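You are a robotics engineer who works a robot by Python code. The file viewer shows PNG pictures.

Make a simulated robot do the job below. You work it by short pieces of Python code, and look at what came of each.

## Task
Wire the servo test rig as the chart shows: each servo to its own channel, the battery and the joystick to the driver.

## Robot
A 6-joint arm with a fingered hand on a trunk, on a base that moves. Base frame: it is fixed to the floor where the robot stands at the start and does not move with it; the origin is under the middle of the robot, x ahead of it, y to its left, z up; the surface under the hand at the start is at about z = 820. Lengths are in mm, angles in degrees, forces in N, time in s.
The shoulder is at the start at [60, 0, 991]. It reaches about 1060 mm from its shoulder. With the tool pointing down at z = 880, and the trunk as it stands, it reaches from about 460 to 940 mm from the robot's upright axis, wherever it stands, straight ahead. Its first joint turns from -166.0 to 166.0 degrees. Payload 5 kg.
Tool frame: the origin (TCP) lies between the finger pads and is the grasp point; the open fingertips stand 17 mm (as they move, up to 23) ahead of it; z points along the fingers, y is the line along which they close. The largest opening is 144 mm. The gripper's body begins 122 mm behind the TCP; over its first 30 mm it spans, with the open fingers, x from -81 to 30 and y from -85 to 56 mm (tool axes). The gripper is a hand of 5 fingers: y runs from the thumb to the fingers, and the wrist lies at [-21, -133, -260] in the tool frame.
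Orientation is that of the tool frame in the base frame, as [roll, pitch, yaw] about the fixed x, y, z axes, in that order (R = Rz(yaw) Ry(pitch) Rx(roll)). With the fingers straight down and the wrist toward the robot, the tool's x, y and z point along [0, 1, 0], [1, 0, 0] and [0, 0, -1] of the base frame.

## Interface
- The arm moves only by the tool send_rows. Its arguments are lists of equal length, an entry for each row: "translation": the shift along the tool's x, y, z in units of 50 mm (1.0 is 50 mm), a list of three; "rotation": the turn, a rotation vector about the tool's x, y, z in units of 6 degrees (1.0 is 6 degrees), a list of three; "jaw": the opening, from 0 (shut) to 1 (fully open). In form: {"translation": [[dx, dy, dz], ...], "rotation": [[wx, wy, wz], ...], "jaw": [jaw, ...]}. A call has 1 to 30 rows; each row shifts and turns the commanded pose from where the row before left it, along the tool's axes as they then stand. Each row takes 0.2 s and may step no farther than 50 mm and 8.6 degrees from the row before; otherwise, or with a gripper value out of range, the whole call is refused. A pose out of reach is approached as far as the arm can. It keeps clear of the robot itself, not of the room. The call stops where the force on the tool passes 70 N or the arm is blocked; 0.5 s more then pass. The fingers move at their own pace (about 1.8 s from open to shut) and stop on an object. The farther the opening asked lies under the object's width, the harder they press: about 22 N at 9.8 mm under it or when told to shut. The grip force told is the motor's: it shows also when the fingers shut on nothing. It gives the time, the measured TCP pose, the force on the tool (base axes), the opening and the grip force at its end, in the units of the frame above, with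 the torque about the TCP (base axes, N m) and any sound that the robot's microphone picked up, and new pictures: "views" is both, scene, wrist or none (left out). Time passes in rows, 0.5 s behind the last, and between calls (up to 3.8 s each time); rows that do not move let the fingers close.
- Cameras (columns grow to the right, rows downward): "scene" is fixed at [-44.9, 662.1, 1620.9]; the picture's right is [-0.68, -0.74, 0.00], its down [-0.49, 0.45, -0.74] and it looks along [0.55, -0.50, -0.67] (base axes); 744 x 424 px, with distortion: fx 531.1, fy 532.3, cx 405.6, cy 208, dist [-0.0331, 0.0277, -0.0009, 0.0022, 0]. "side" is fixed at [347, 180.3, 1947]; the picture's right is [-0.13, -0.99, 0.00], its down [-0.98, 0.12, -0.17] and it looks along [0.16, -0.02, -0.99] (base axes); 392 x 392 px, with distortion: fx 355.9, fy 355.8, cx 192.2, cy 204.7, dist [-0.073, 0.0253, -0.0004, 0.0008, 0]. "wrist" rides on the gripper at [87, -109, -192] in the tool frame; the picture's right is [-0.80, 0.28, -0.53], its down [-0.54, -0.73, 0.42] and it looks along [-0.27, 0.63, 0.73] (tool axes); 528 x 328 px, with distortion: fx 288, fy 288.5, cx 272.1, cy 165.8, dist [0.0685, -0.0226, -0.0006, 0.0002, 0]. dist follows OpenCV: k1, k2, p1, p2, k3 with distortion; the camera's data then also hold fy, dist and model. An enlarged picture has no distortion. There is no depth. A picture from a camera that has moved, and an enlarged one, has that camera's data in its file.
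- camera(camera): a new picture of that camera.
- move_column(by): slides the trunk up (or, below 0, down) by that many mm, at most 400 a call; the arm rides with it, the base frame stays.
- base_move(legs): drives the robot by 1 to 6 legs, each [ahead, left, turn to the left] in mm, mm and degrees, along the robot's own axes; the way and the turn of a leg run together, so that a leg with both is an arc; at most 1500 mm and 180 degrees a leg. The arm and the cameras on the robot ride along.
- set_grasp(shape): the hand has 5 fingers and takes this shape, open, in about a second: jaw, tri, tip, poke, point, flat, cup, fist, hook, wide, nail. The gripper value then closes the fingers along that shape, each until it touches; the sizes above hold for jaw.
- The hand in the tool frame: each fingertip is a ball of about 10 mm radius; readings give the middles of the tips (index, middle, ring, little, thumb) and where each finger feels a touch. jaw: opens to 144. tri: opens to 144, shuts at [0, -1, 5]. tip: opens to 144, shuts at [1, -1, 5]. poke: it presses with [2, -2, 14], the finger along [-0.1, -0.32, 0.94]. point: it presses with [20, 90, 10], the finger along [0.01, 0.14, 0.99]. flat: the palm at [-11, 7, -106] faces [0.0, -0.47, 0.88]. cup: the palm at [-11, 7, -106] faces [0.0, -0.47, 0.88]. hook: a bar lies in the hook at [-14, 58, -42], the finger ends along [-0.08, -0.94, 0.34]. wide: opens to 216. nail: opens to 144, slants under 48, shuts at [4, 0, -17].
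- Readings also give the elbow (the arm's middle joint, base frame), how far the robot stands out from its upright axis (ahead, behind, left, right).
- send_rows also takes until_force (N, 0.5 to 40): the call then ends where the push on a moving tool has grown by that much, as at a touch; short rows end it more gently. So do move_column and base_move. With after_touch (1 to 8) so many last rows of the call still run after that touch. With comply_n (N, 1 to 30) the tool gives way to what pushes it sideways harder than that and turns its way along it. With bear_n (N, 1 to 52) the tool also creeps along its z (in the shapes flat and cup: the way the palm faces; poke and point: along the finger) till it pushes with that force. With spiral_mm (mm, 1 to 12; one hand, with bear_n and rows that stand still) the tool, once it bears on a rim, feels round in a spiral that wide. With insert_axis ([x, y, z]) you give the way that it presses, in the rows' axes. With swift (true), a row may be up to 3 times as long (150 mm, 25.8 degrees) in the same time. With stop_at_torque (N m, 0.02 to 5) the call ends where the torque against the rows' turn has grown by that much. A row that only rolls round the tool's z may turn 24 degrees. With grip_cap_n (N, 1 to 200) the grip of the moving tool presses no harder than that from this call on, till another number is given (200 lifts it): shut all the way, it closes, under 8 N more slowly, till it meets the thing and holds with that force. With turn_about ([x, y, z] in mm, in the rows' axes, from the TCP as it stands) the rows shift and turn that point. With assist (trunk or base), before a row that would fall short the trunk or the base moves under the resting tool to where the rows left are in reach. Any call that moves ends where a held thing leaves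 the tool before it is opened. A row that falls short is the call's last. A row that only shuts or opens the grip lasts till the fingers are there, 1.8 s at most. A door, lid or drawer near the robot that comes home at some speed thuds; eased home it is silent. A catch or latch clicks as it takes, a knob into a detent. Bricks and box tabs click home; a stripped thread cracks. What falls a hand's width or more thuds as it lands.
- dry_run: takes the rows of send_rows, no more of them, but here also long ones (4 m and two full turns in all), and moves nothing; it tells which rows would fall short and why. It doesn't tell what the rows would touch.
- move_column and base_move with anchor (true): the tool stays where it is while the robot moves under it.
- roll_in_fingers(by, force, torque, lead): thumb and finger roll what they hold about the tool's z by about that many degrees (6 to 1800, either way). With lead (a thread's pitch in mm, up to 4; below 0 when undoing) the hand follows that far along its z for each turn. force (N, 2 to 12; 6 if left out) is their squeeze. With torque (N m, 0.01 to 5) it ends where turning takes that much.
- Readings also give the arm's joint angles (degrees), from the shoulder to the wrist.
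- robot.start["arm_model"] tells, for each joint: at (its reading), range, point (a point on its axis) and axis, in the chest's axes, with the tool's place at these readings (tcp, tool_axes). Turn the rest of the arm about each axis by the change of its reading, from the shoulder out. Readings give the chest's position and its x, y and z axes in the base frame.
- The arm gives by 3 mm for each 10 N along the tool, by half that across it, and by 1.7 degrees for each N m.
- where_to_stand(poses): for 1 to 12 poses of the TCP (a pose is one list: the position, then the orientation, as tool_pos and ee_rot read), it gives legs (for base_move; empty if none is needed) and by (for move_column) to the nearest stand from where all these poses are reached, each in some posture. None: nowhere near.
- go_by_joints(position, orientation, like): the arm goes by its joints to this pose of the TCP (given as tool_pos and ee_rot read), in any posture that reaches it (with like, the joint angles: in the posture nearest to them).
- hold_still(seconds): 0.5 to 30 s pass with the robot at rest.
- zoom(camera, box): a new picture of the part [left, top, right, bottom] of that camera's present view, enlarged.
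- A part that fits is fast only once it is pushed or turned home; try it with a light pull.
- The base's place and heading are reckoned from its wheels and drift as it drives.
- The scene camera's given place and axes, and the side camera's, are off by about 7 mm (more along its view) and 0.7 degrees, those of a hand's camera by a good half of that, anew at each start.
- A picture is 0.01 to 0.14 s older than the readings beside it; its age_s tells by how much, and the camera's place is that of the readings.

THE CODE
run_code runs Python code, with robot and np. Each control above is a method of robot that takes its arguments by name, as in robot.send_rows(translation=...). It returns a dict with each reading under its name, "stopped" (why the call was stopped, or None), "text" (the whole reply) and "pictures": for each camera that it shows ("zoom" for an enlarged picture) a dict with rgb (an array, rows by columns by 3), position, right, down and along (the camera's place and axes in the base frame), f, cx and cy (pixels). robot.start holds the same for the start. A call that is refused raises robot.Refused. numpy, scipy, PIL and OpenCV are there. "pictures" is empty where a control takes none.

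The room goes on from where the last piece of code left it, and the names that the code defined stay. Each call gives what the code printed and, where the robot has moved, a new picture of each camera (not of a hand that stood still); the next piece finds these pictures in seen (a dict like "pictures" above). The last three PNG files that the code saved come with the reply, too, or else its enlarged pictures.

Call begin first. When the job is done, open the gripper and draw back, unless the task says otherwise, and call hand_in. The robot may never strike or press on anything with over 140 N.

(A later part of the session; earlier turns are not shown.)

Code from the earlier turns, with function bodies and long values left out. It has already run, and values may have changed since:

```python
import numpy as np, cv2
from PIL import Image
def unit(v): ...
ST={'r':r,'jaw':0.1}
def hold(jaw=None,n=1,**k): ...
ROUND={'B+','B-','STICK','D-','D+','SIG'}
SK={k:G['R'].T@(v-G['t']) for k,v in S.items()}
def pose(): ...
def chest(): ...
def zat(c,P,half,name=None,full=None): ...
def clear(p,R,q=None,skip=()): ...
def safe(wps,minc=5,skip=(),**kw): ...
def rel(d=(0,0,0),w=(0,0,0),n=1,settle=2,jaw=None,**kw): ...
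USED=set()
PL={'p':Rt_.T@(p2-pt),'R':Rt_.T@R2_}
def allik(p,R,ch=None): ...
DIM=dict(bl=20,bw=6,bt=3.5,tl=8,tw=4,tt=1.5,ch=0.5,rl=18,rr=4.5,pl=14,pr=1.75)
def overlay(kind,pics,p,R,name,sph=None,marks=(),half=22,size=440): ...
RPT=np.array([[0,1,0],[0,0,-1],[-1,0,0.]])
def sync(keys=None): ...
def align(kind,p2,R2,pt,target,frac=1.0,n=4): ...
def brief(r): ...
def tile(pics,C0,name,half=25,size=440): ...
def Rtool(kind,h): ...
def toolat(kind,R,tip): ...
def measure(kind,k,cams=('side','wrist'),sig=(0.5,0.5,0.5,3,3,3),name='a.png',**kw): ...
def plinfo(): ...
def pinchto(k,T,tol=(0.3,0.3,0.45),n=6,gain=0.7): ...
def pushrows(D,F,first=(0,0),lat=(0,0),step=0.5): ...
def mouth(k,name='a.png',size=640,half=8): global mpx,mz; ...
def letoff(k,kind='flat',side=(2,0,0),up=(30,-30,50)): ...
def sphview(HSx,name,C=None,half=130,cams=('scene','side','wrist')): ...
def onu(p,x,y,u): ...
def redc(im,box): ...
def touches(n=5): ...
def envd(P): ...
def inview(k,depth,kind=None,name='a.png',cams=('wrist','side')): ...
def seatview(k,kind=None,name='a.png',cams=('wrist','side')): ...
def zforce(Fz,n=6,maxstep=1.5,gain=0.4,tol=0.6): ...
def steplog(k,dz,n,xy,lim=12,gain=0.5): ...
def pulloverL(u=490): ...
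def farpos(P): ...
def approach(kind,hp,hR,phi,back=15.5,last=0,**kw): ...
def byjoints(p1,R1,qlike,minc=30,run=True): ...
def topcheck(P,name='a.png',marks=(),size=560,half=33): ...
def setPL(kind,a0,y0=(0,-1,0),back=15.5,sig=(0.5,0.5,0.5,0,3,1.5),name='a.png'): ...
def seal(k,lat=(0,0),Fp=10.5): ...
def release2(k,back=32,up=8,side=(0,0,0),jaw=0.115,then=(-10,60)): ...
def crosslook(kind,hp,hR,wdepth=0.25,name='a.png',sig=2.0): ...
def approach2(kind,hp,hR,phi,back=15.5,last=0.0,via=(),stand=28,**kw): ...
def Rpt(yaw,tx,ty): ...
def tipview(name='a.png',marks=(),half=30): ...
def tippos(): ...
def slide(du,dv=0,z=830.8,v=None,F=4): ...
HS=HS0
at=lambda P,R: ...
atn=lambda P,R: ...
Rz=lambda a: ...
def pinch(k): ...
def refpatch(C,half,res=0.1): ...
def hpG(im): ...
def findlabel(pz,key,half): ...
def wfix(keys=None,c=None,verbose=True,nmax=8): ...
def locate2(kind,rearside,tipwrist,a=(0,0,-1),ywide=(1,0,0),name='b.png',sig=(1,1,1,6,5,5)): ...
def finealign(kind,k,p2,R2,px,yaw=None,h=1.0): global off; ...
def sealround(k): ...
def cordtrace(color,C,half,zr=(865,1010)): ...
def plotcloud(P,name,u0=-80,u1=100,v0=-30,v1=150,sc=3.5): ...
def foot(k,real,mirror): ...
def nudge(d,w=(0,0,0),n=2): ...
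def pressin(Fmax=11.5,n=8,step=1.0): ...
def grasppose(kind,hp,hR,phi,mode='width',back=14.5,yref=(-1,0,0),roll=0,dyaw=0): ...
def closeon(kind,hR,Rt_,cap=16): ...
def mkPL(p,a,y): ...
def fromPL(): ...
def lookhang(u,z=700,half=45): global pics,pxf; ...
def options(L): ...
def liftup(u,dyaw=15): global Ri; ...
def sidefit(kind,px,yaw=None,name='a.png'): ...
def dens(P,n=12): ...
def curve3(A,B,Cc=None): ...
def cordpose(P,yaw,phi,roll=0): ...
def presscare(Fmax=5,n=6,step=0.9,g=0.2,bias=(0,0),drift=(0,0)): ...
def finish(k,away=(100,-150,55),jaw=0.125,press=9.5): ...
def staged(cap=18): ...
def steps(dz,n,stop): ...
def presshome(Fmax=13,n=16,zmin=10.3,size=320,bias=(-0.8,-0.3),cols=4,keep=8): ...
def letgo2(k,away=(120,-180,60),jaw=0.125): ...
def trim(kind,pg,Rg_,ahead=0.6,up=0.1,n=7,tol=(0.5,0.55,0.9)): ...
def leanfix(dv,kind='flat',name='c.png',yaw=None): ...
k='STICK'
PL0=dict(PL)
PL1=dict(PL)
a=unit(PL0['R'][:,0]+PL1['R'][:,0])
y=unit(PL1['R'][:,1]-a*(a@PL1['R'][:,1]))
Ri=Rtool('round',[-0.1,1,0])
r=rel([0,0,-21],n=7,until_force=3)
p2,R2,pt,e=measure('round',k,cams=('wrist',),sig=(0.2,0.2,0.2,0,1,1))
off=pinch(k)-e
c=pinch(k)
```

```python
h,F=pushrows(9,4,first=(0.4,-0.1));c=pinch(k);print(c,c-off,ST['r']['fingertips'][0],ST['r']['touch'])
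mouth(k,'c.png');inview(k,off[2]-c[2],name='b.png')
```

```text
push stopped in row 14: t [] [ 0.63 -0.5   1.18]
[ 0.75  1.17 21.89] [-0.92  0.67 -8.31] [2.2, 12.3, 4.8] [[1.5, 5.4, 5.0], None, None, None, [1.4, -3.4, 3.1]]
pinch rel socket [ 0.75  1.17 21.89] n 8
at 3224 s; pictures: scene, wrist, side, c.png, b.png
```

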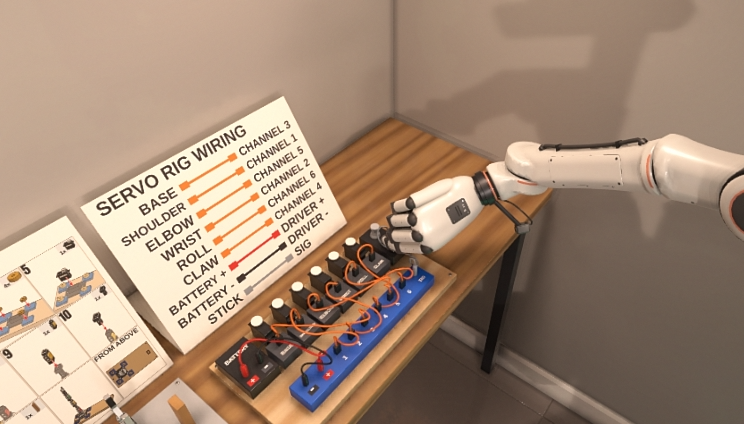

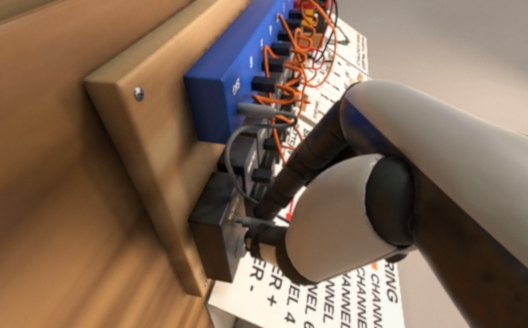

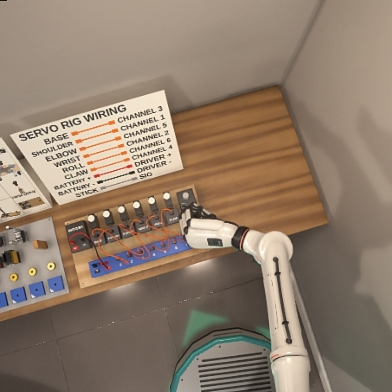

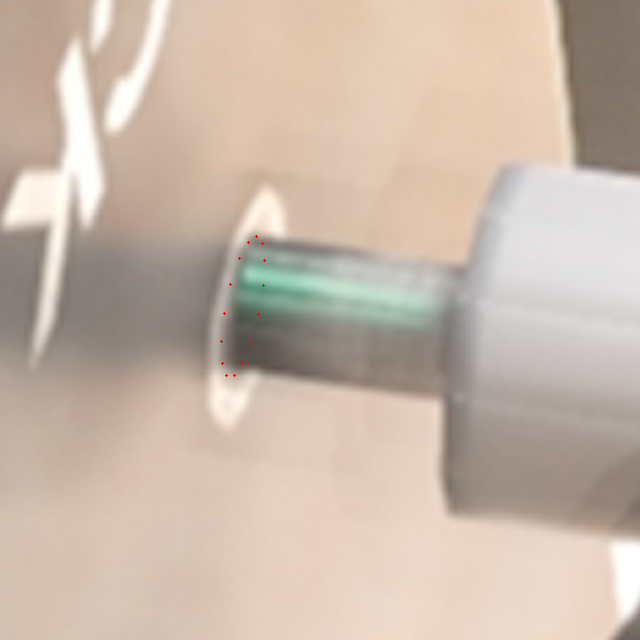

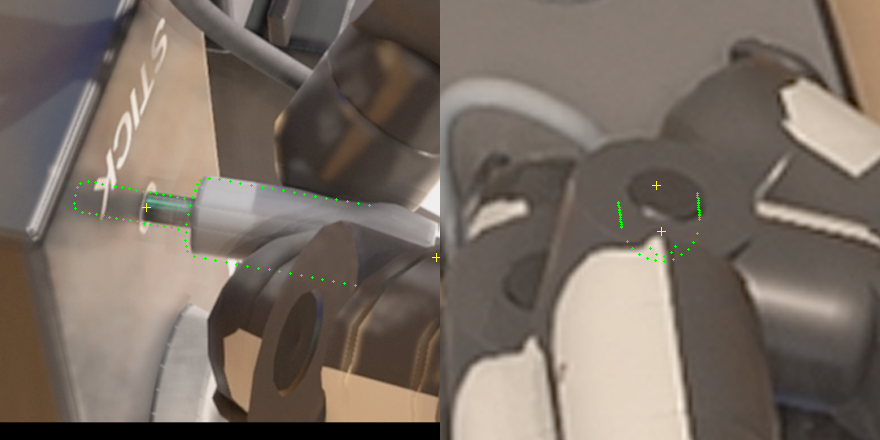

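```python
rel([0.6,-0.5,-0.5],settle=0)
H=presscare(Fmax=7,n=8,step=1.0,g=0.3)
c=pinch(k);print(c,c-off,ST['r']['fingertips'][0],ST['r']['touch'])
mouth(k,'c.png');inview(k,off[2]-c[2],name='b.png')
```

```text
presscare [[0.8, 0.1, 2.5, 7.5, 2.2], [0.9, -0.3, 2.4, 7.5, 2.2], [0.2, 0.2, 4.5, 7.5, 2.2], [-0.3, -0.9, 5.2, 7.5, 2.2], [-0.7, -0.8, 6.6, 7.5, 2.2], [-0.4, -0.0, 7.2, 7.5, 2.2]] []
[ 1.31  0.59 19.49] [ -0.36   0.09 -10.71] [2.2, 12.3, 4.8] [[1.0, 5.6, 4.7], None, None, None, [0.0, -3.1, 3.5]]
pinch rel socket [ 1.31  0.59 19.49] n 7
at 3232 s; pictures: scene, wrist, side, c.png, b.png
```

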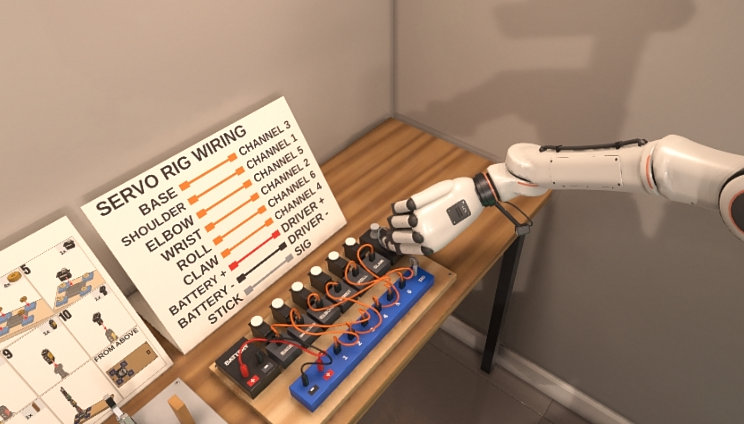

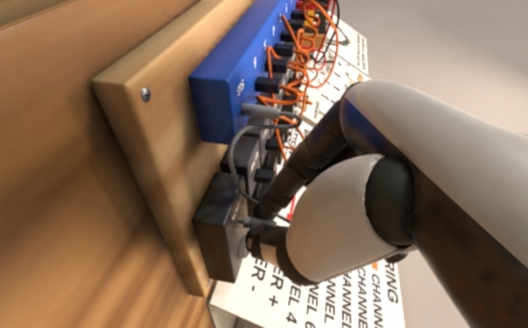

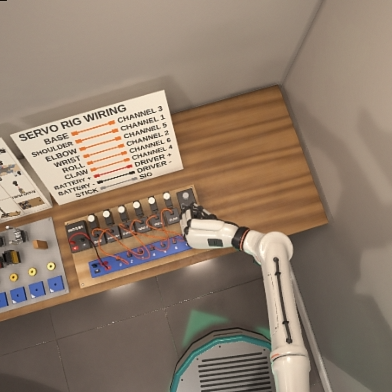

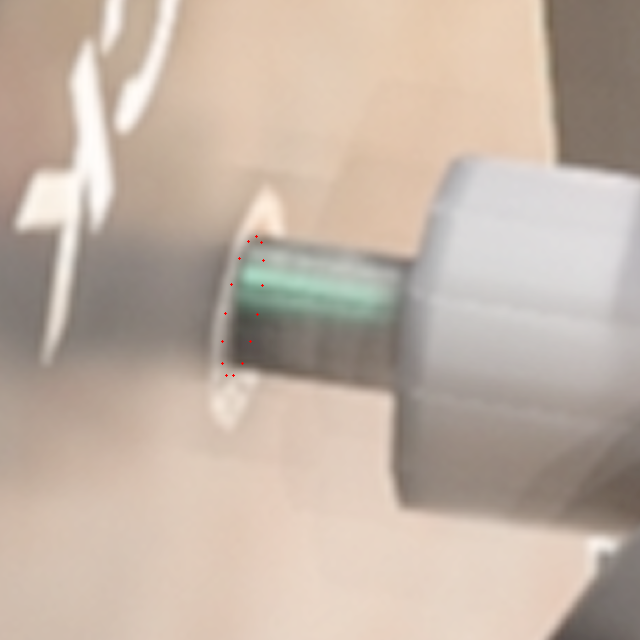

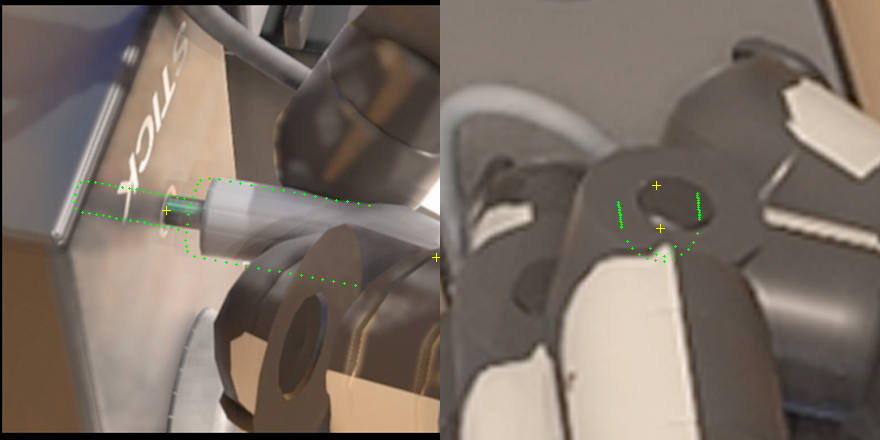

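```python
H=presshome(Fmax=12,n=10,zmin=12.5,bias=(-0.3,-0.2))
```

```text
0 [-0.7 -0.6  7.8] [ 1.5  0.8 19. ] [2.2, 12.3, 4.8] [-1.3, -11.6, 2.9] []
1 [-0.3 -0.7  7.8] [ 1.3  0.5 18.7] [2.2, 12.3, 4.8] [-1.3, -11.6, 2.9] []
2 [ 0.2 -0.   8.9] [ 1.2  0.2 17.9] [2.2, 12.3, 4.8] [-1.9, -12.4, 2.4] []
3 [-0.5 -0.4  9.3] [ 1.6  0.3 17.4] [2.2, 12.3, 4.8] [-1.9, -12.4, 2.4] []
4 [ 0.2 -0.8 10.2] [ 1.5 -0.  16.5] [2.2, 12.3, 4.8] [-2.7, -12.3, 2.7] []
5 [ 0.6 -0.8 10.3] [ 1.5 -0.  16.5] [2.2, 12.3, 4.8] [-2.7, -12.3, 2.7] []
6 [-0.4 -0.8  7.4] [ 1.7 -0.1 13.6] [2.2, 12.3, 4.8] [-2.7, -12.3, 2.7] ['heard: snap']
7 [-0.4 -1.   9.1] [ 1.8 -0.1 12.7] [2.2, 12.3, 4.8] [-2.7, -11.4, 3.5] []
8 [-1.1 -1.1  9.9] [ 2.  -0.1 12.6] [2.2, 12.3, 4.8] [-2.7, -11.4, 3.5] []
9 [-0.  -0.6 10.8] [ 1.9 -0.2 12.2] [2.2, 12.3, 4.8] [-2.7, -11.4, 3.5] []
at 3246 s; pictures: scene, wrist, side, c.png
```

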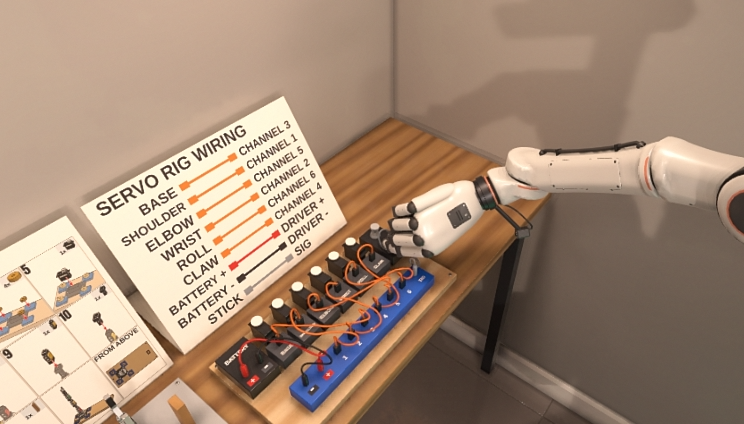

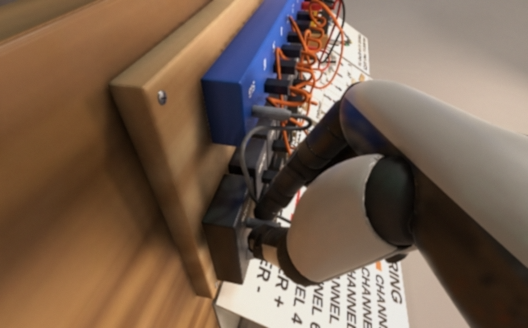

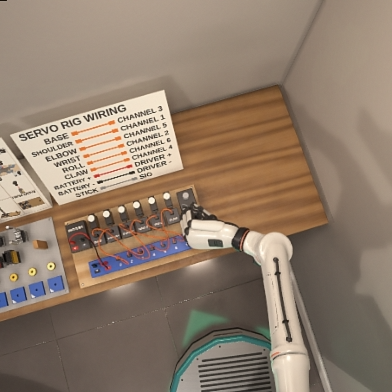

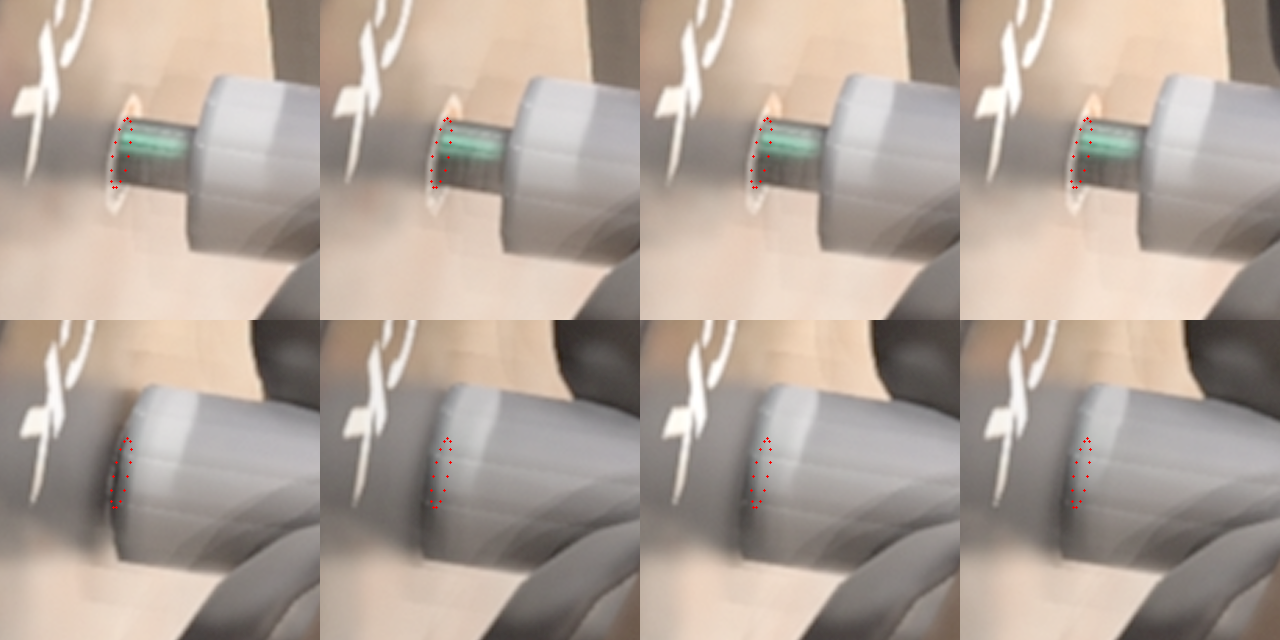

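```python
steps(1.4,10,lambda F:F[2]<1.0)
z0=pinch(k)[2];print(z0)
steps(0.5,8,lambda F:F[2]<-2.5 or pinch(k)[2]>z0+2.5)
mouth(k,'c.png');seatview(k,name='b.png',cams=('wrist',));zat('scene',[310,70,880],60,'a.png')
```

```text
0 [ 0.3 -0.3  8.2] [ 1.8 -0.4 12.4] [2.2, 12.3, 4.8] [-3.6, -11.8, 2.4] []
1 [ 0.7 -0.2  8.6] [ 1.8 -0.4 12.4] [2.2, 12.3, 4.8] [-3.6, -11.8, 2.4] []
2 [0.6 0.4 6.9] [ 1.8 -0.5 12.7] [2.2, 12.3, 4.8] [-3.6, -11.8, 2.4] []
3 [-0.3 -0.   4.9] [ 1.9 -0.4 12.9] [2.2, 12.3, 4.8] [-1.5, -11.8, 2.3] []
4 [0.6 0.7 3.2] [ 1.8 -0.6 13.2] [2.2, 12.3, 4.8] [-1.5, -11.8, 2.3] []
5 [1.2 1.6 0.8] [ 1.7 -0.9 13.5] [2.2, 12.3, 4.8] [-1.5, -11.8, 2.3] []
13.534524823635707
0 [ 0.7  1.8 -0.9] [ 1.6 -0.9 13.9] [2.2, 12.3, 4.8] [-1.5, -11.8, 2.3] []
1 [ 0.9  1.6 -1.9] [ 1.6 -0.9 14. ] [2.2, 12.3, 4.8] [-1.5, -11.8, 2.3] []
2 [ 0.9  1.  -2.4] [ 1.7 -0.7 14.2] [2.2, 12.3, 4.8] [-0.9, -11.4, 3.8] []
3 [ 0.9  0.8 -2.8] [ 1.7 -0.7 14.3] [2.2, 12.3, 4.8] [-0.9, -11.4, 3.8] []
at 3256 s; pictures: scene, wrist, side, c.png, b.png, a.png
```

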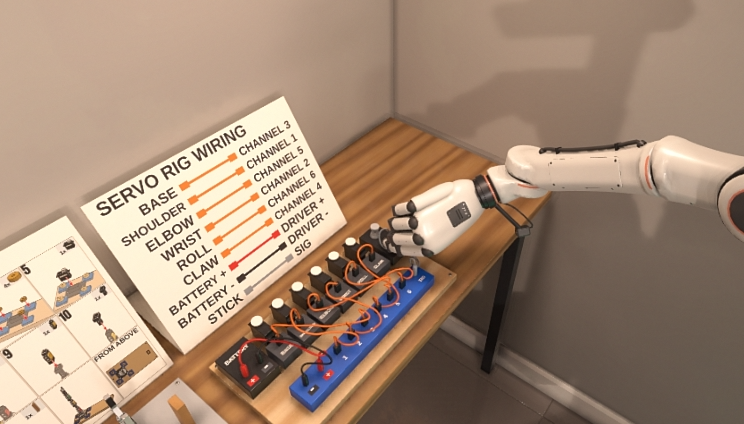

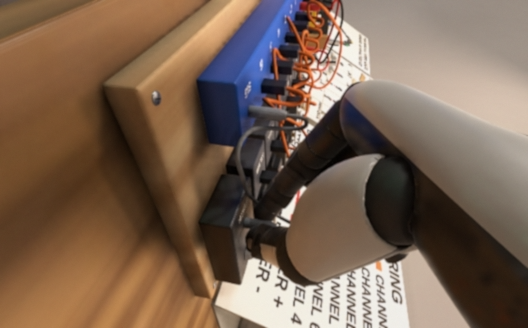

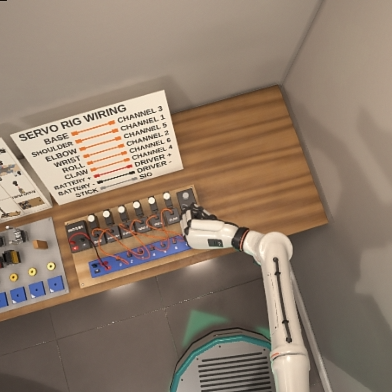

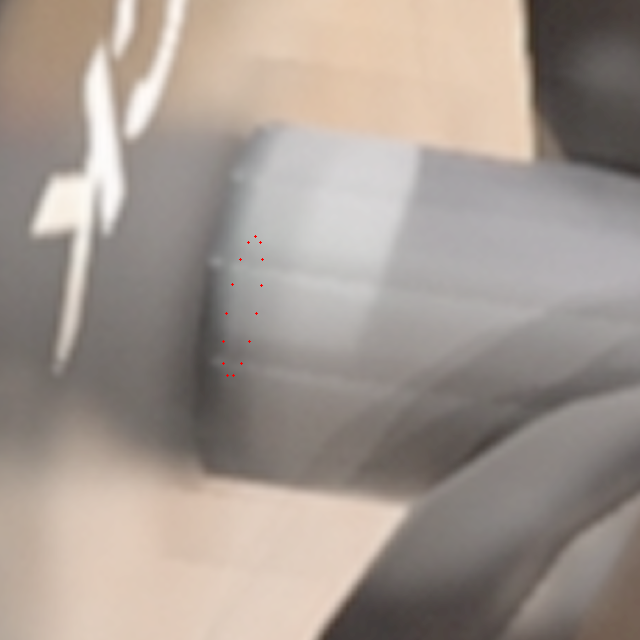

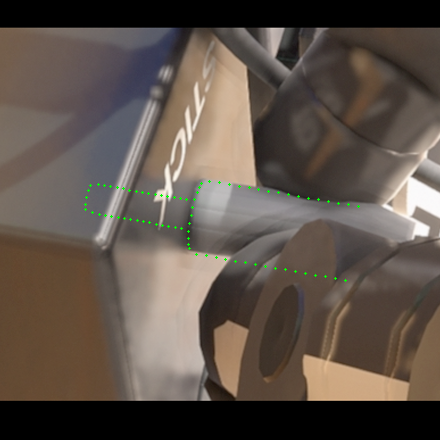

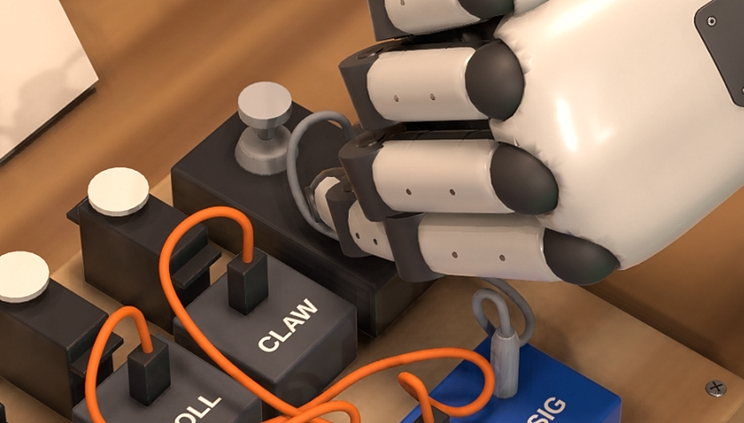

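```python
zforce(7,maxstep=2.0,n=7,tol=1.5);zforce(2,maxstep=2.0,n=6,tol=1.0,gain=0.5)
r=rel([0,0,1.0],n=1,jaw=0.1,settle=2);brief(r);USED.add(k)
r=rel([0,0,3],n=3,settle=0,until_force=2.5);brief(r)
p,R=pose();r=rel(-22*R[:,2]+[0,0,6],n=8,settle=0,until_force=2.5);brief(r)
seatview(k,name='c.png');zat('scene',[310,70,880],60,'a.png')
```

```text
zforce 7 [[0.8, 0.7, -2.8], [1.0, 0.9, -1.3], [1.2, 0.8, 2.7], [2.0, -0.7, 5.6]] []
zforce 2 [[2.2, -0.7, 5.2], [2.0, -0.7, 3.9], [1.5, 0.4, 2.7]] []
z 879.4 p [324.36  82.81] F [-0.05 -0.3   0.7 ] w 14.0 g 0.1 touch [None, None, None, None, [4.6, -22.8, 18.0]] | None | ['mean force: [0.28, -0.13, 1.13]']
z 883.2 p [325.96  84.47] F [-0.06  0.82 -0.1 ] w 13.8 g 0.1 touch None | None | []
z 901.8 p [328.77  65.83] F [ 0.25 -0.35 -0.2 ] w 13.8 g 0.0 touch None | None | []
at 3268 s; pictures: scene, wrist, side, c.png, a.png
```

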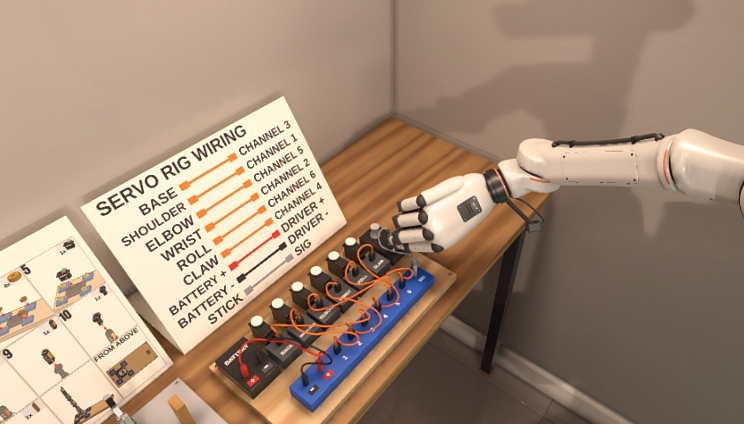

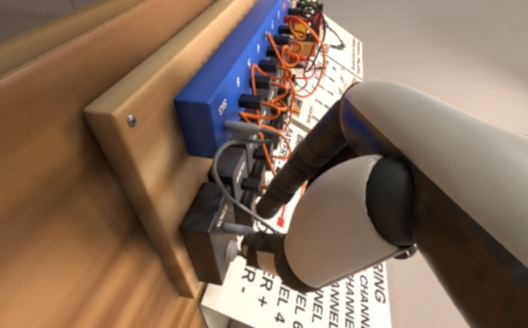

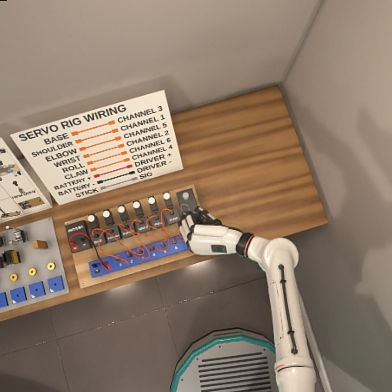

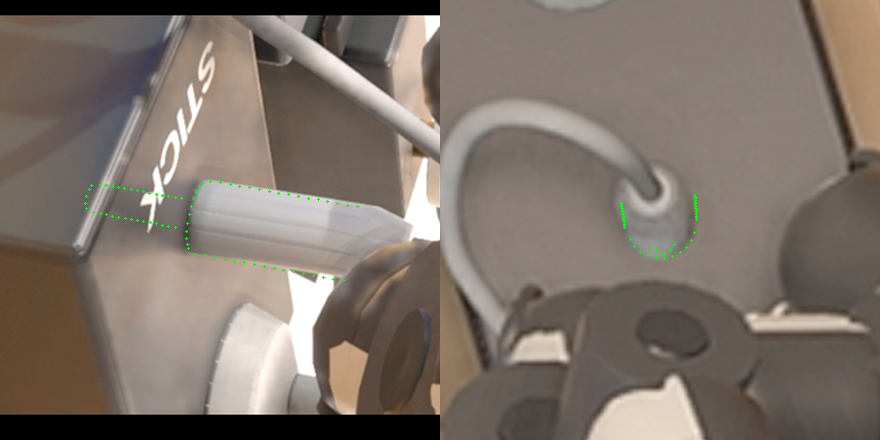

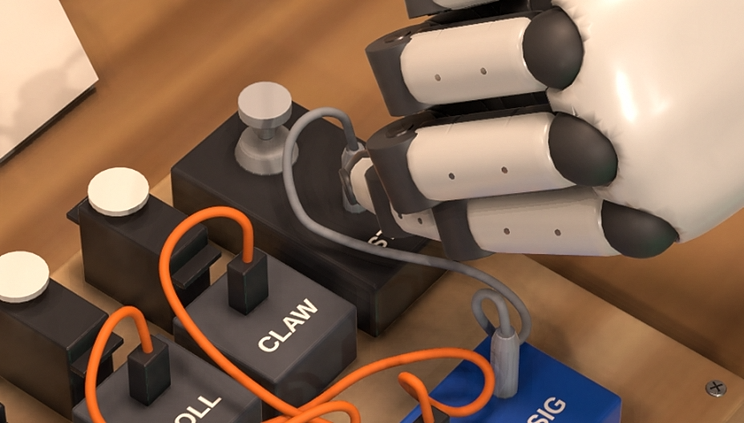

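```python
p,R=pose();r=rel(-20*R[:,2]+[0,0,45],n=8,settle=0,until_force=3.5);brief(r)
p,R=pose();r=safe([(p+[10,-20,55],R),(p+np.array([90,-200,60]),R)],lin=15,until_force=4)
def allseats(keys,name,c='scene',size=300):
    ims=[]
    for kk_ in keys:
        kd='round' if kk_ in ROUND else 'flat';DIM['rr']=4.45 if kk_ in('SIG','STICK') else 5.0
        z=zat(c,SK[kk_]+[0,0,10],20);overlay(kd,[z],SK[kk_],RPT,'t.png',half=20 if kd=='flat' else 24,size=size)
        im=np.array(Image.open('t.png').convert('RGB'));cv2.putText(im,kk_,(5,22),0,0.7,(255,255,0),2);ims.append(im)
    while len(ims)%5: ims.append(ims[0]*0)
    Image.fromarray(np.vstack([np.hstack(ims[j:j+5]) for j in range(0,len(ims),5)])).save(name)
print(list(SK),USED)
allseats(['D-','D+','1','2','3','4','5','6','SIG'],'a.png')
allseats(['B+','B-','BASE','SHOULDER','ELBOW','WRIST','ROLL','CLAW','STICK'],'b.png')
zat('side',[140,45,880],215,'c.png')
```

```text
z 959.4 p [330.32  48.82] F [ 0.15 -0.33  0.  ] w 13.8 g 0.1 touch None | None | []
check: worst (80.9, 'plugSTICK', 'h0', [334.0, 42.0, 978.0]) maxjstep 3.8 ikerr 0.0 qend [ 29.   6.   0. 112. -84. -92.  28.] min|J6| 73.0
t 3281.0 p [ 422.58 -148.73 1019.56] x [-0.01 -0.58 -0.81] z [-0.12  0.81 -0.58] F [ 0.53  0.11 -0.6 ] w 13.8 g 0.0 q [28.7, 6.1, 0.0, 112.1, -83.5, -92.3, 28.5] 
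['B+', 'B-', 'BASE', 'SHOULDER', 'ELBOW', 'WRIST', 'ROLL', 'CLAW', 'STICK', 'D-', 'D+', '1', '2', '3', '4', '5', '6', 'SIG'] {'SIG', 'CLAW', 'D-', 'BASE', 'B-', '4', '2', 'WRIST', 'STICK', 'ROLL', '3', 'B+', '5', '6', 'D+', 'ELBOW', '1', 'SHOULDER'}
at 3281 s; pictures: scene, wrist, side, t.png, b.png, c.png
```

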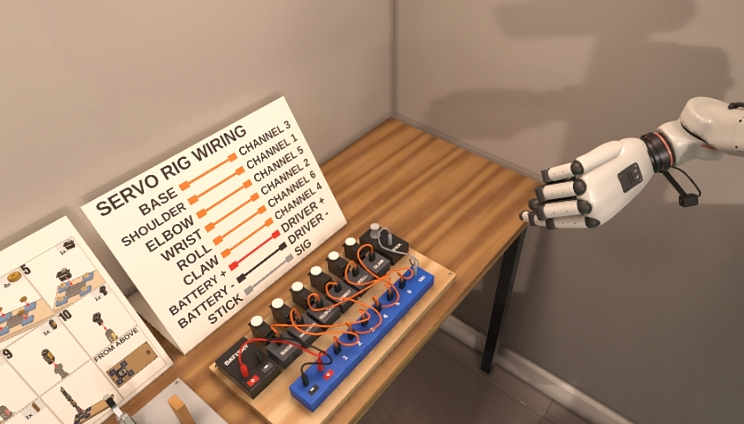

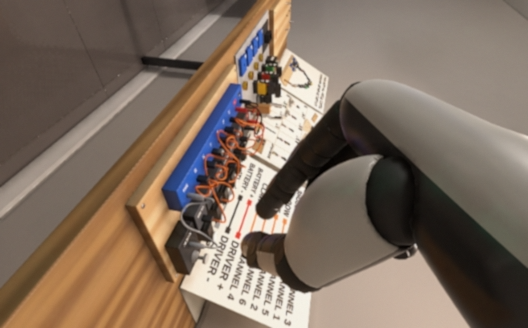

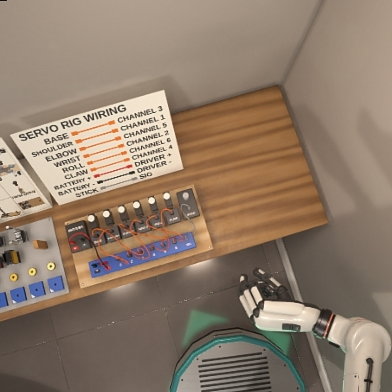

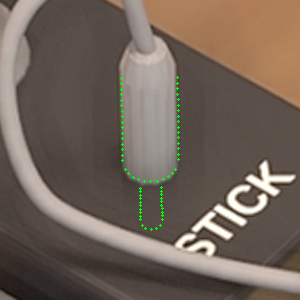

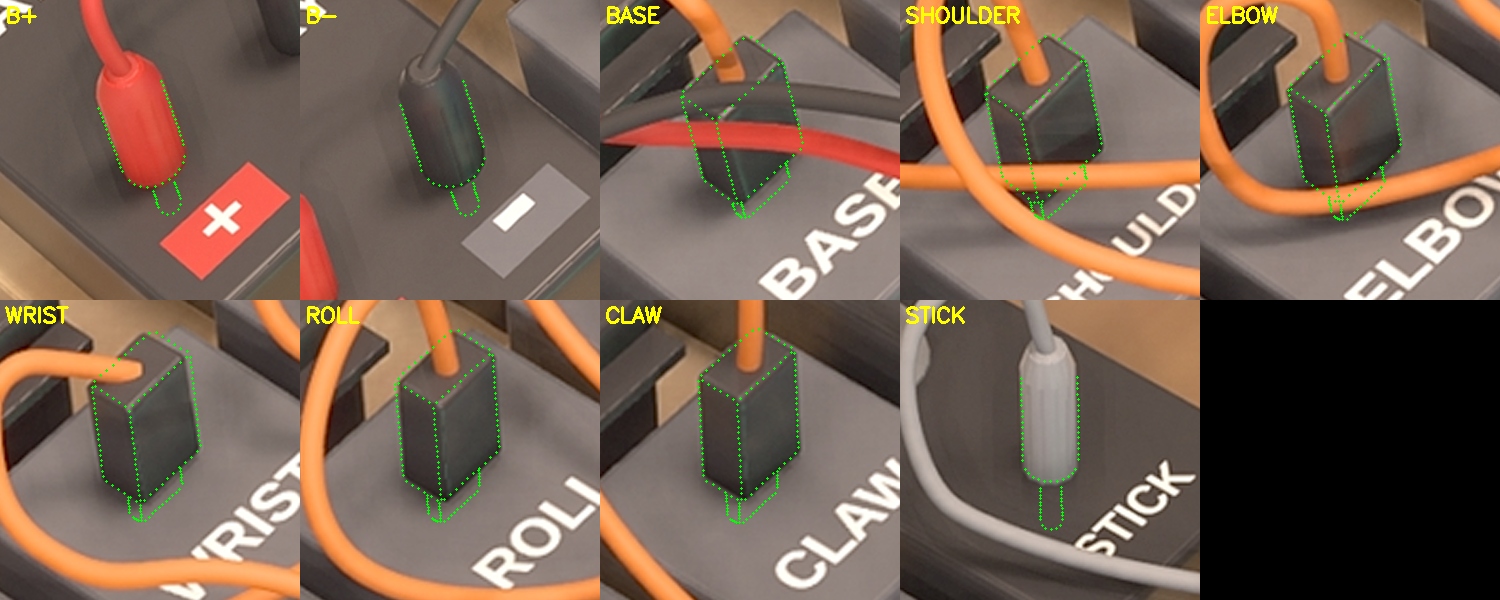

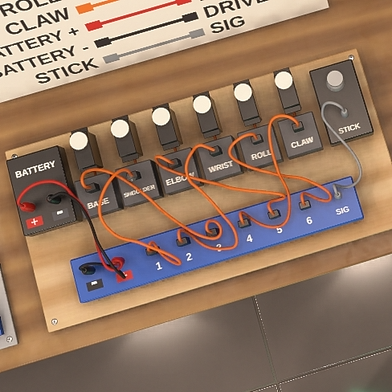

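```python
Image.open('a.png').save('d.png')
zs=[zat('side',[u,45,880],75) for u in (15,135,255)]
Image.fromarray(np.hstack([cv2.resize(z['rgb'],(620,620),interpolation=cv2.INTER_CUBIC) for z in zs])).save('b.png')
zs=[zat('scene',[u,45,880],62) for u in (20,100,180,270)]
Image.fromarray(np.vstack([np.hstack([z['rgb'] for z in zs[:2]]),np.hstack([z['rgb'] for z in zs[2:]])])).save('c.png')
```

```text
at 3281 s; pictures: d.png, b.png, c.png
```

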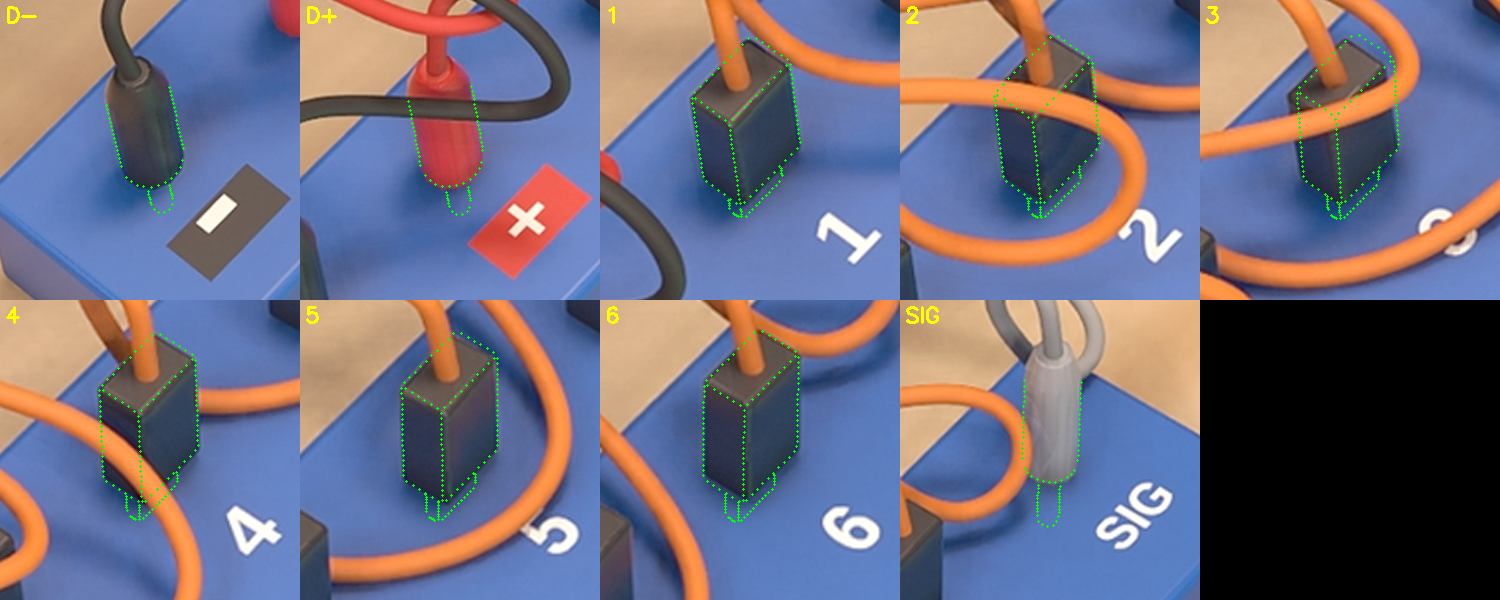

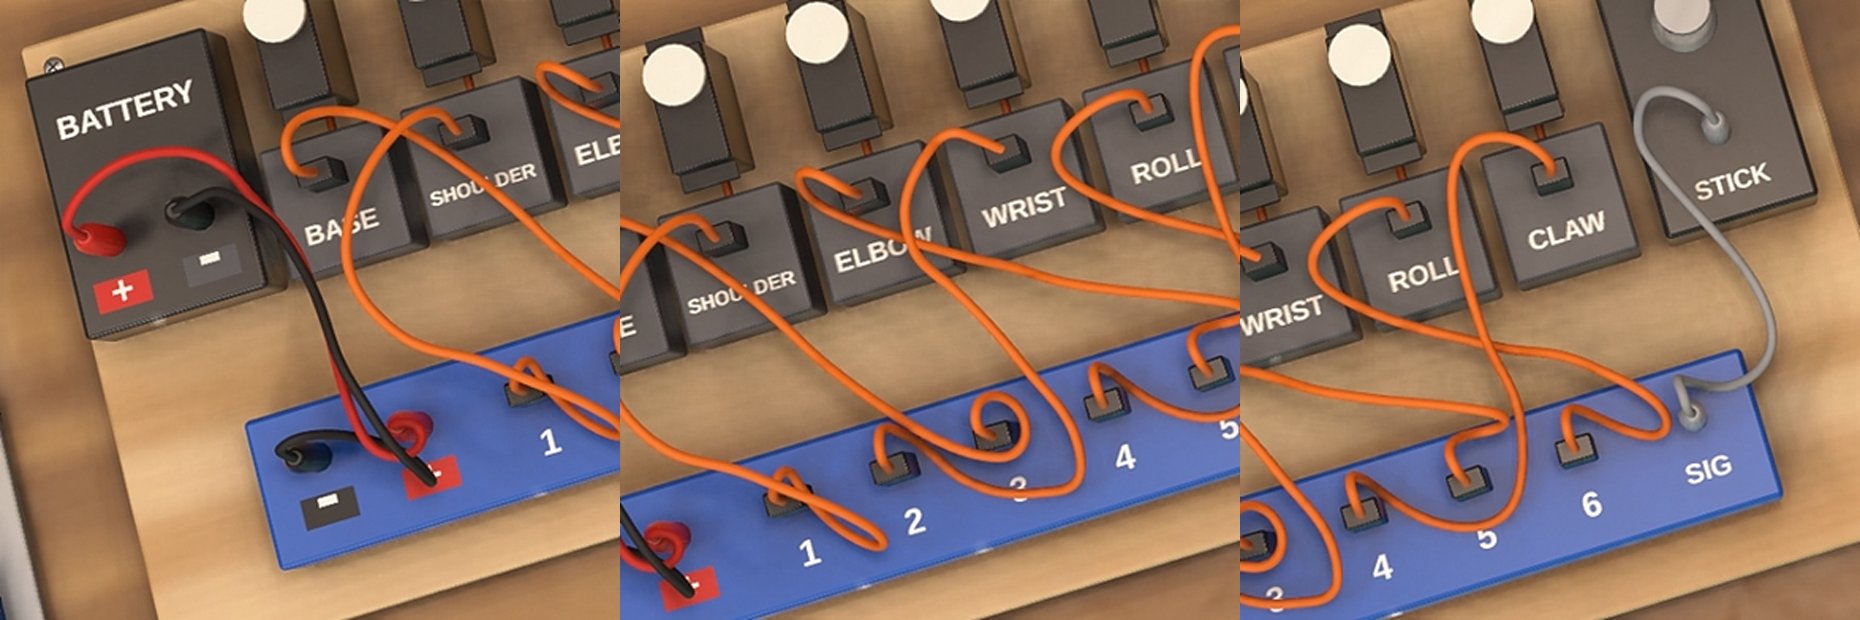

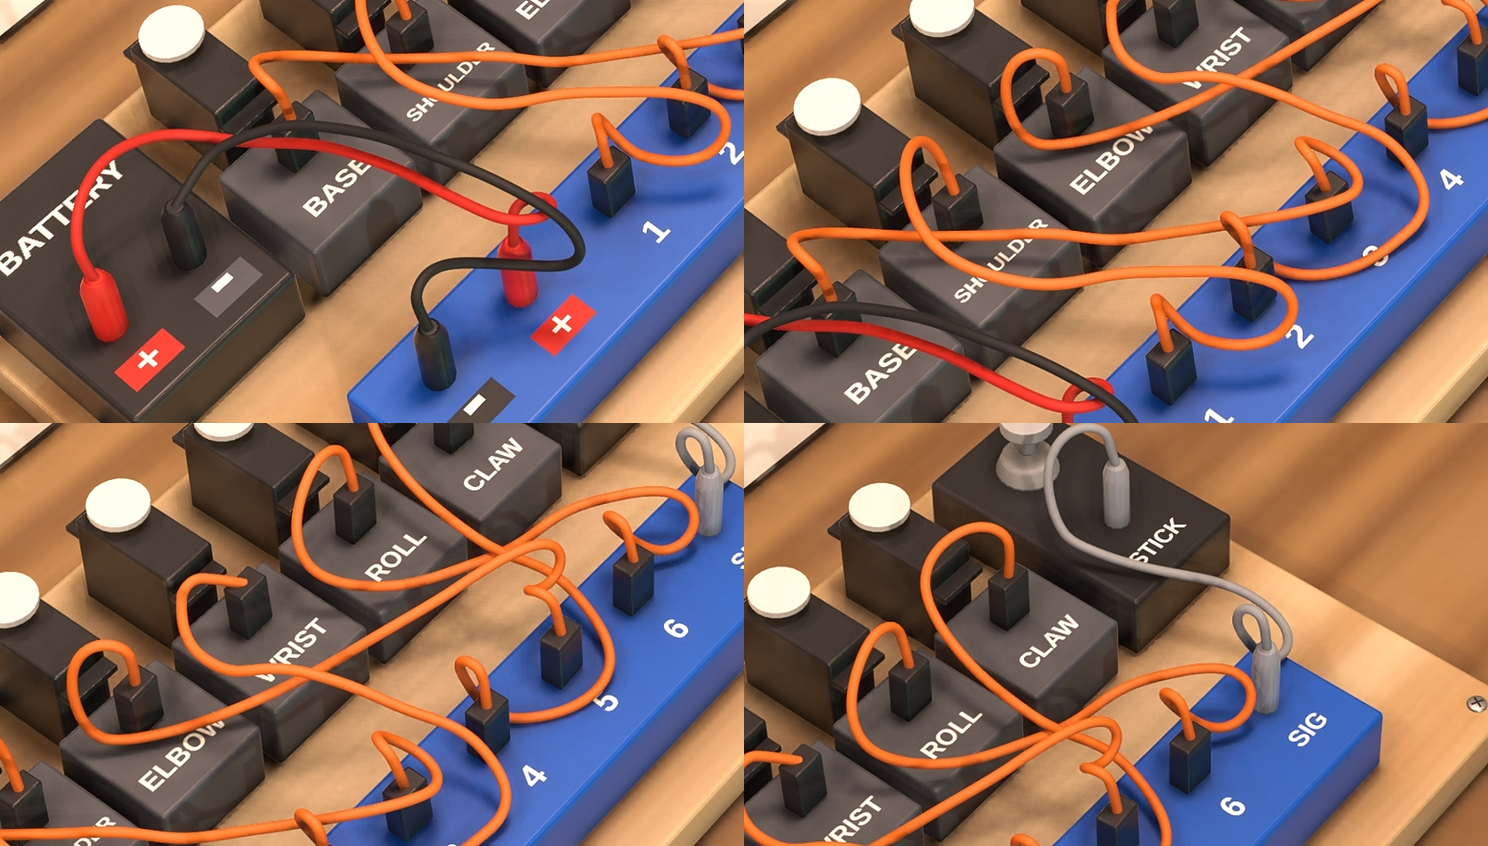

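```python
k='WRIST';C=SK[k]+[0,-15,15]
pics=[zat(c,C,70) for c in('scene','side')];pxf=tile(pics,C,'a.png',half=62,size=720)
print(ST['r']['joint angles'],chest()[0])
```

```text
[28.7, 6.1, 0.0, 112.1, -83.5, -92.3, 28.5] [ 292.92 -751.1   988.46]
at 3281 s; pictures: a.png
```

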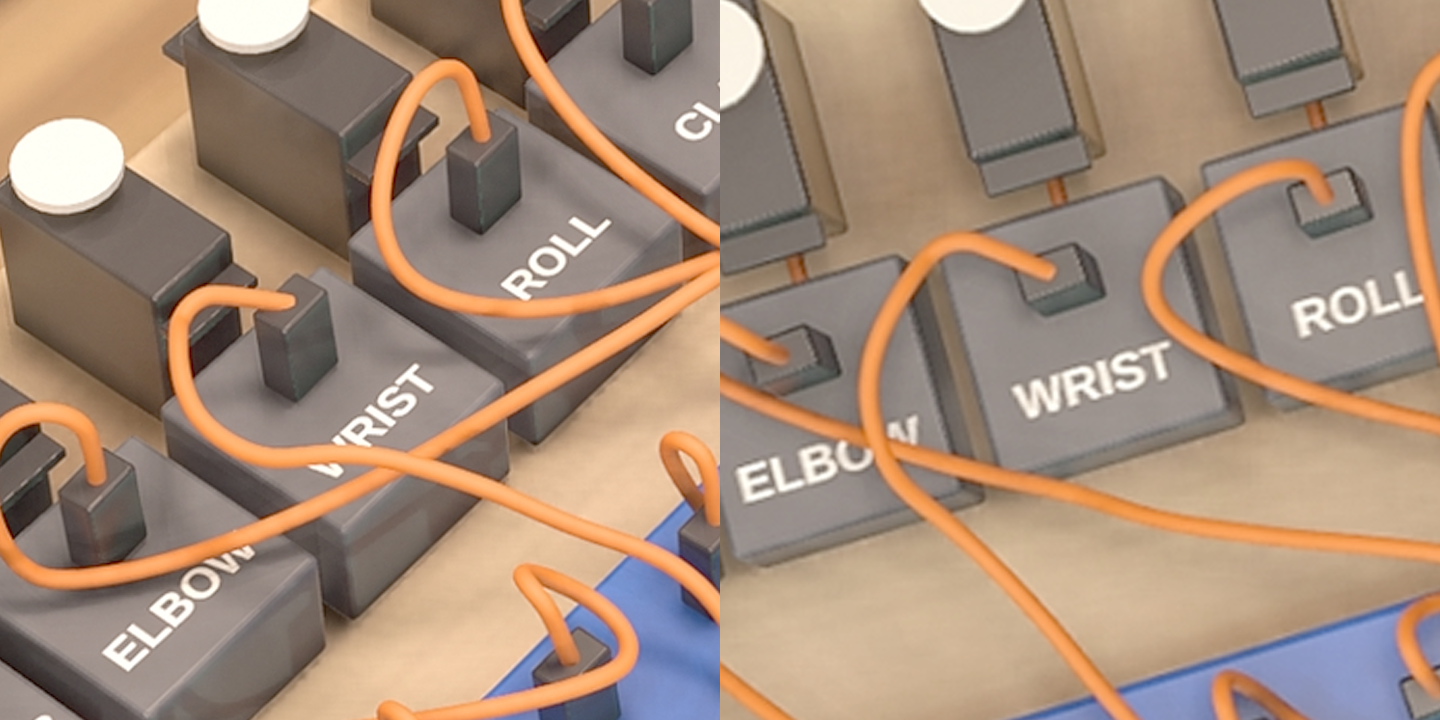

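```python
CW=curve3([(295,302),(250,296),(205,295),(182,320),(183,380),(215,430),(270,457),(340,455),(420,468),(520,505),(640,552)],[(1055,272),(1010,252),(965,241),(925,262),(885,330),(870,400),(895,465),(940,515),(1020,590),(1110,705)])
print()
CR=curve3([(482,135),(470,85),(445,68),(410,95),(385,170),(383,230),(405,275),(450,302),(530,310),(620,295),(715,267)],[(1328,198),(1315,175),(1290,168),(1230,190),(1175,230),(1152,275),(1165,320),(1210,352),(1290,385),(1370,410),(1438,428)])
print()
CE=curve3([(60,578),(160,565),(260,530),(350,487),(450,440),(560,378),(650,325),(715,290)],[(722,385),(800,422),(900,455),(1040,487),(1150,517),(1300,538),(1438,550)])
print(HS.round(0))
```

```text
(295, 302) [170.8  87.5 881.2] 0.09
(250, 296) [165.1  92.2 884.7] 0.08
(205, 295) [158.2  96.  888.7] 0.02
(182, 320) [150.9  94.2 890.3] 0.01
(183, 380) [141.4  84.8 890.7] 0.03
(215, 430) [159.1  99.1 848.5] 0.02
(270, 457) [137.7  61.1 892.4] 0.05
(340, 455) [143.5  50.1 895.7] 0.31
(420, 468) [150.1  39.1 894.5] 0.23
(520, 505) [157.1  22.6 890.4] 0.46
(640, 552) [163.2   9.  883.9] 4.92

(482, 135) [219.1  87.1 881.7] 0.02
(470, 85) [219.   88.9 893.7] 0.02
(445, 68) [214.1  89.9 901.9] 0.01
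(410, 95) [202.8  87.6 906.3] 0.02
(385, 170) [194.6  86.9 894.6] 0.02
(383, 230) [198.   92.5 871.4] 0.02
(405, 275) [186.7  76.1 881.8] 0.04
(450, 302) [215.6  95.1 832.8] 0.06
(530, 310) [201.2  60.4 870.2] 0.29
(620, 295) [214.3  51.3 868.7] 0.01
(715, 267) [226.9  42.3 871.4] 1.84

(60, 578) [110.3  85.8 868. ] 0.26
(160, 565) [122.5  75.2 867.6] 0.28
(260, 530) [137.1  65.3 869.9] 0.01
(350, 487) [150.6  57.2 874.4] 0.38
(450, 440) [166.5  47.9 878.5] 0.08
(560, 378) [183.6  38.  885.9] 0.19
(650, 325) [199.5  30.7 890.1] 0.19
(715, 290) [210.7  26.  892.3] 0.07
[[   1.   16.    6.   10.]
 [   2.   23.   -4.   10.]
 [   4.   31.  -13.   12.]
 [   6.   36.  -30.   11.]
 [   8.   42.  -47.   13.]
 [  10.   44.  -70.   13.]
 [  11.   45.  -92.   13.]
 [  12.   46. -113.   13.]
 [  -1.  -19.    4.   11.]
 [   0.  -26.   -9.   11.]
 [   2.  -33.  -22.   13.]
 [   3.  -40.  -45.   13.]
 [   5.  -48.  -70.   16.]
 [  10.  -41. -108.   24.]
 [  10.  -42. -138.   17.]
 [ -15.   44.  -45.   12.]
 [ -14.   25.  -44.   11.]
 [ -13.    6.  -44.   11.]
 [ -12.   -5.  -67.    9.]
 [ -14.   44.  -80.   12.]
 [ -12.   44. -113.   13.]
 [ -38.   40.  -52.   12.]
 [ -37.   20.  -53.   11.]
 [ -36.    0.  -55.   11.]
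 [ -38.   40.  -85.   12.]
 [ -38.   40. -113.   13.]
 [ -62.   25.  -66.   11.]
 [ -54.   -2.  -66.   11.]
 [ -62.   28.  -90.   11.]
 [ -62.   28. -112.   14.]
 [ -55.    0. -130.   24.]
 [ -20.    0. -135.   26.]
 [   5.    0. -135.   24.]
 [ -45.  -40. -150.   30.]
 [  -5.  -40. -150.   30.]
 [ -21.  -80. -185.   42.]
 [ -21. -105. -222.   48.]
 [ -21. -133. -260.   60.]
 [  93. -120. -205.   24.]
 [  55. -105. -200.   16.]]
at 3281 s; pictures: none, as the robot has not moved
```

```python
kind='flat';hp=SK[k].copy();hR=RPT.copy()
pg,Rg_=grasppose('flat',hp,hR,40,back=15.3,roll=5);print(pg,Rg_.round(2),clear(pg,Rg_,skip=('plugWRIST',))[:5],allik(pg,Rg_))
hold(0.02,n=2,grip_cap_n=4)
r=safe([(np.array([260,-60,1010.]),Rg_),(pg+[0,-20,70],Rg_),(pg+[0,-20,40],Rg_)],lin=15)
print(sync());print(pinch(k))
zat('wrist',SK[k]+[0,-5,15],45,'a.png');zat('scene',SK[k]+[0,-15,20],60,'b.png')
```

```text
[169.51  84.36 881.4 ] [[-0.07 -1.   -0.06]
 [-0.64  0.    0.77]
 [-0.76  0.09 -0.64]] [(4.3, 'blocks', 'h8'), (5.1, 'plugELBOW', 'h2'), (6.8, 'plugROLL', 'h9'), (15.8, 'servos', 'h8'), (26.3, 'plug5', 'h12')] [array([ -8.,  35.,   0.,  91.,  75.,  48., 175.]), array([ -8.,  35.,   0.,  91., -80., -48.,  20.])]
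check: worst (28.6, 'plugWRIST', 'h8', [170.0, 64.0, 921.0]) maxjstep 3.9 ikerr 0.0 qend [ -8.  29.   0.  94. -83. -48.  24.] min|J6| 48.0
t 3287.7 p [165.02  61.03 921.66] x [-0.07 -0.64 -0.76] z [-0.06  0.76 -0.64] F [ 0.16 -0.23 -1.4 ] w 3.1 g 0.0 q [-8.3, 28.3, 0.0, 94.7, -82.6, -48.5, 23.7] 
wfix ['L6', 'L5', 'L4', 'L3', 'L2', 'LROLL', 'LWRIST', 'L1', 'LELBOW', 'LD+', 'LSHOULDER'] of 11 [-0.93 -1.9   0.65 -0.09 -0.08  0.18]
true [163.68  60.69 919.26] minus reading [-1.34 -0.34 -2.4 ] [-0.16 -0.16 -0.12]
11
[ -5.86 -23.65  53.13]
at 3288 s; pictures: scene, wrist, side, a.png, b.png
```

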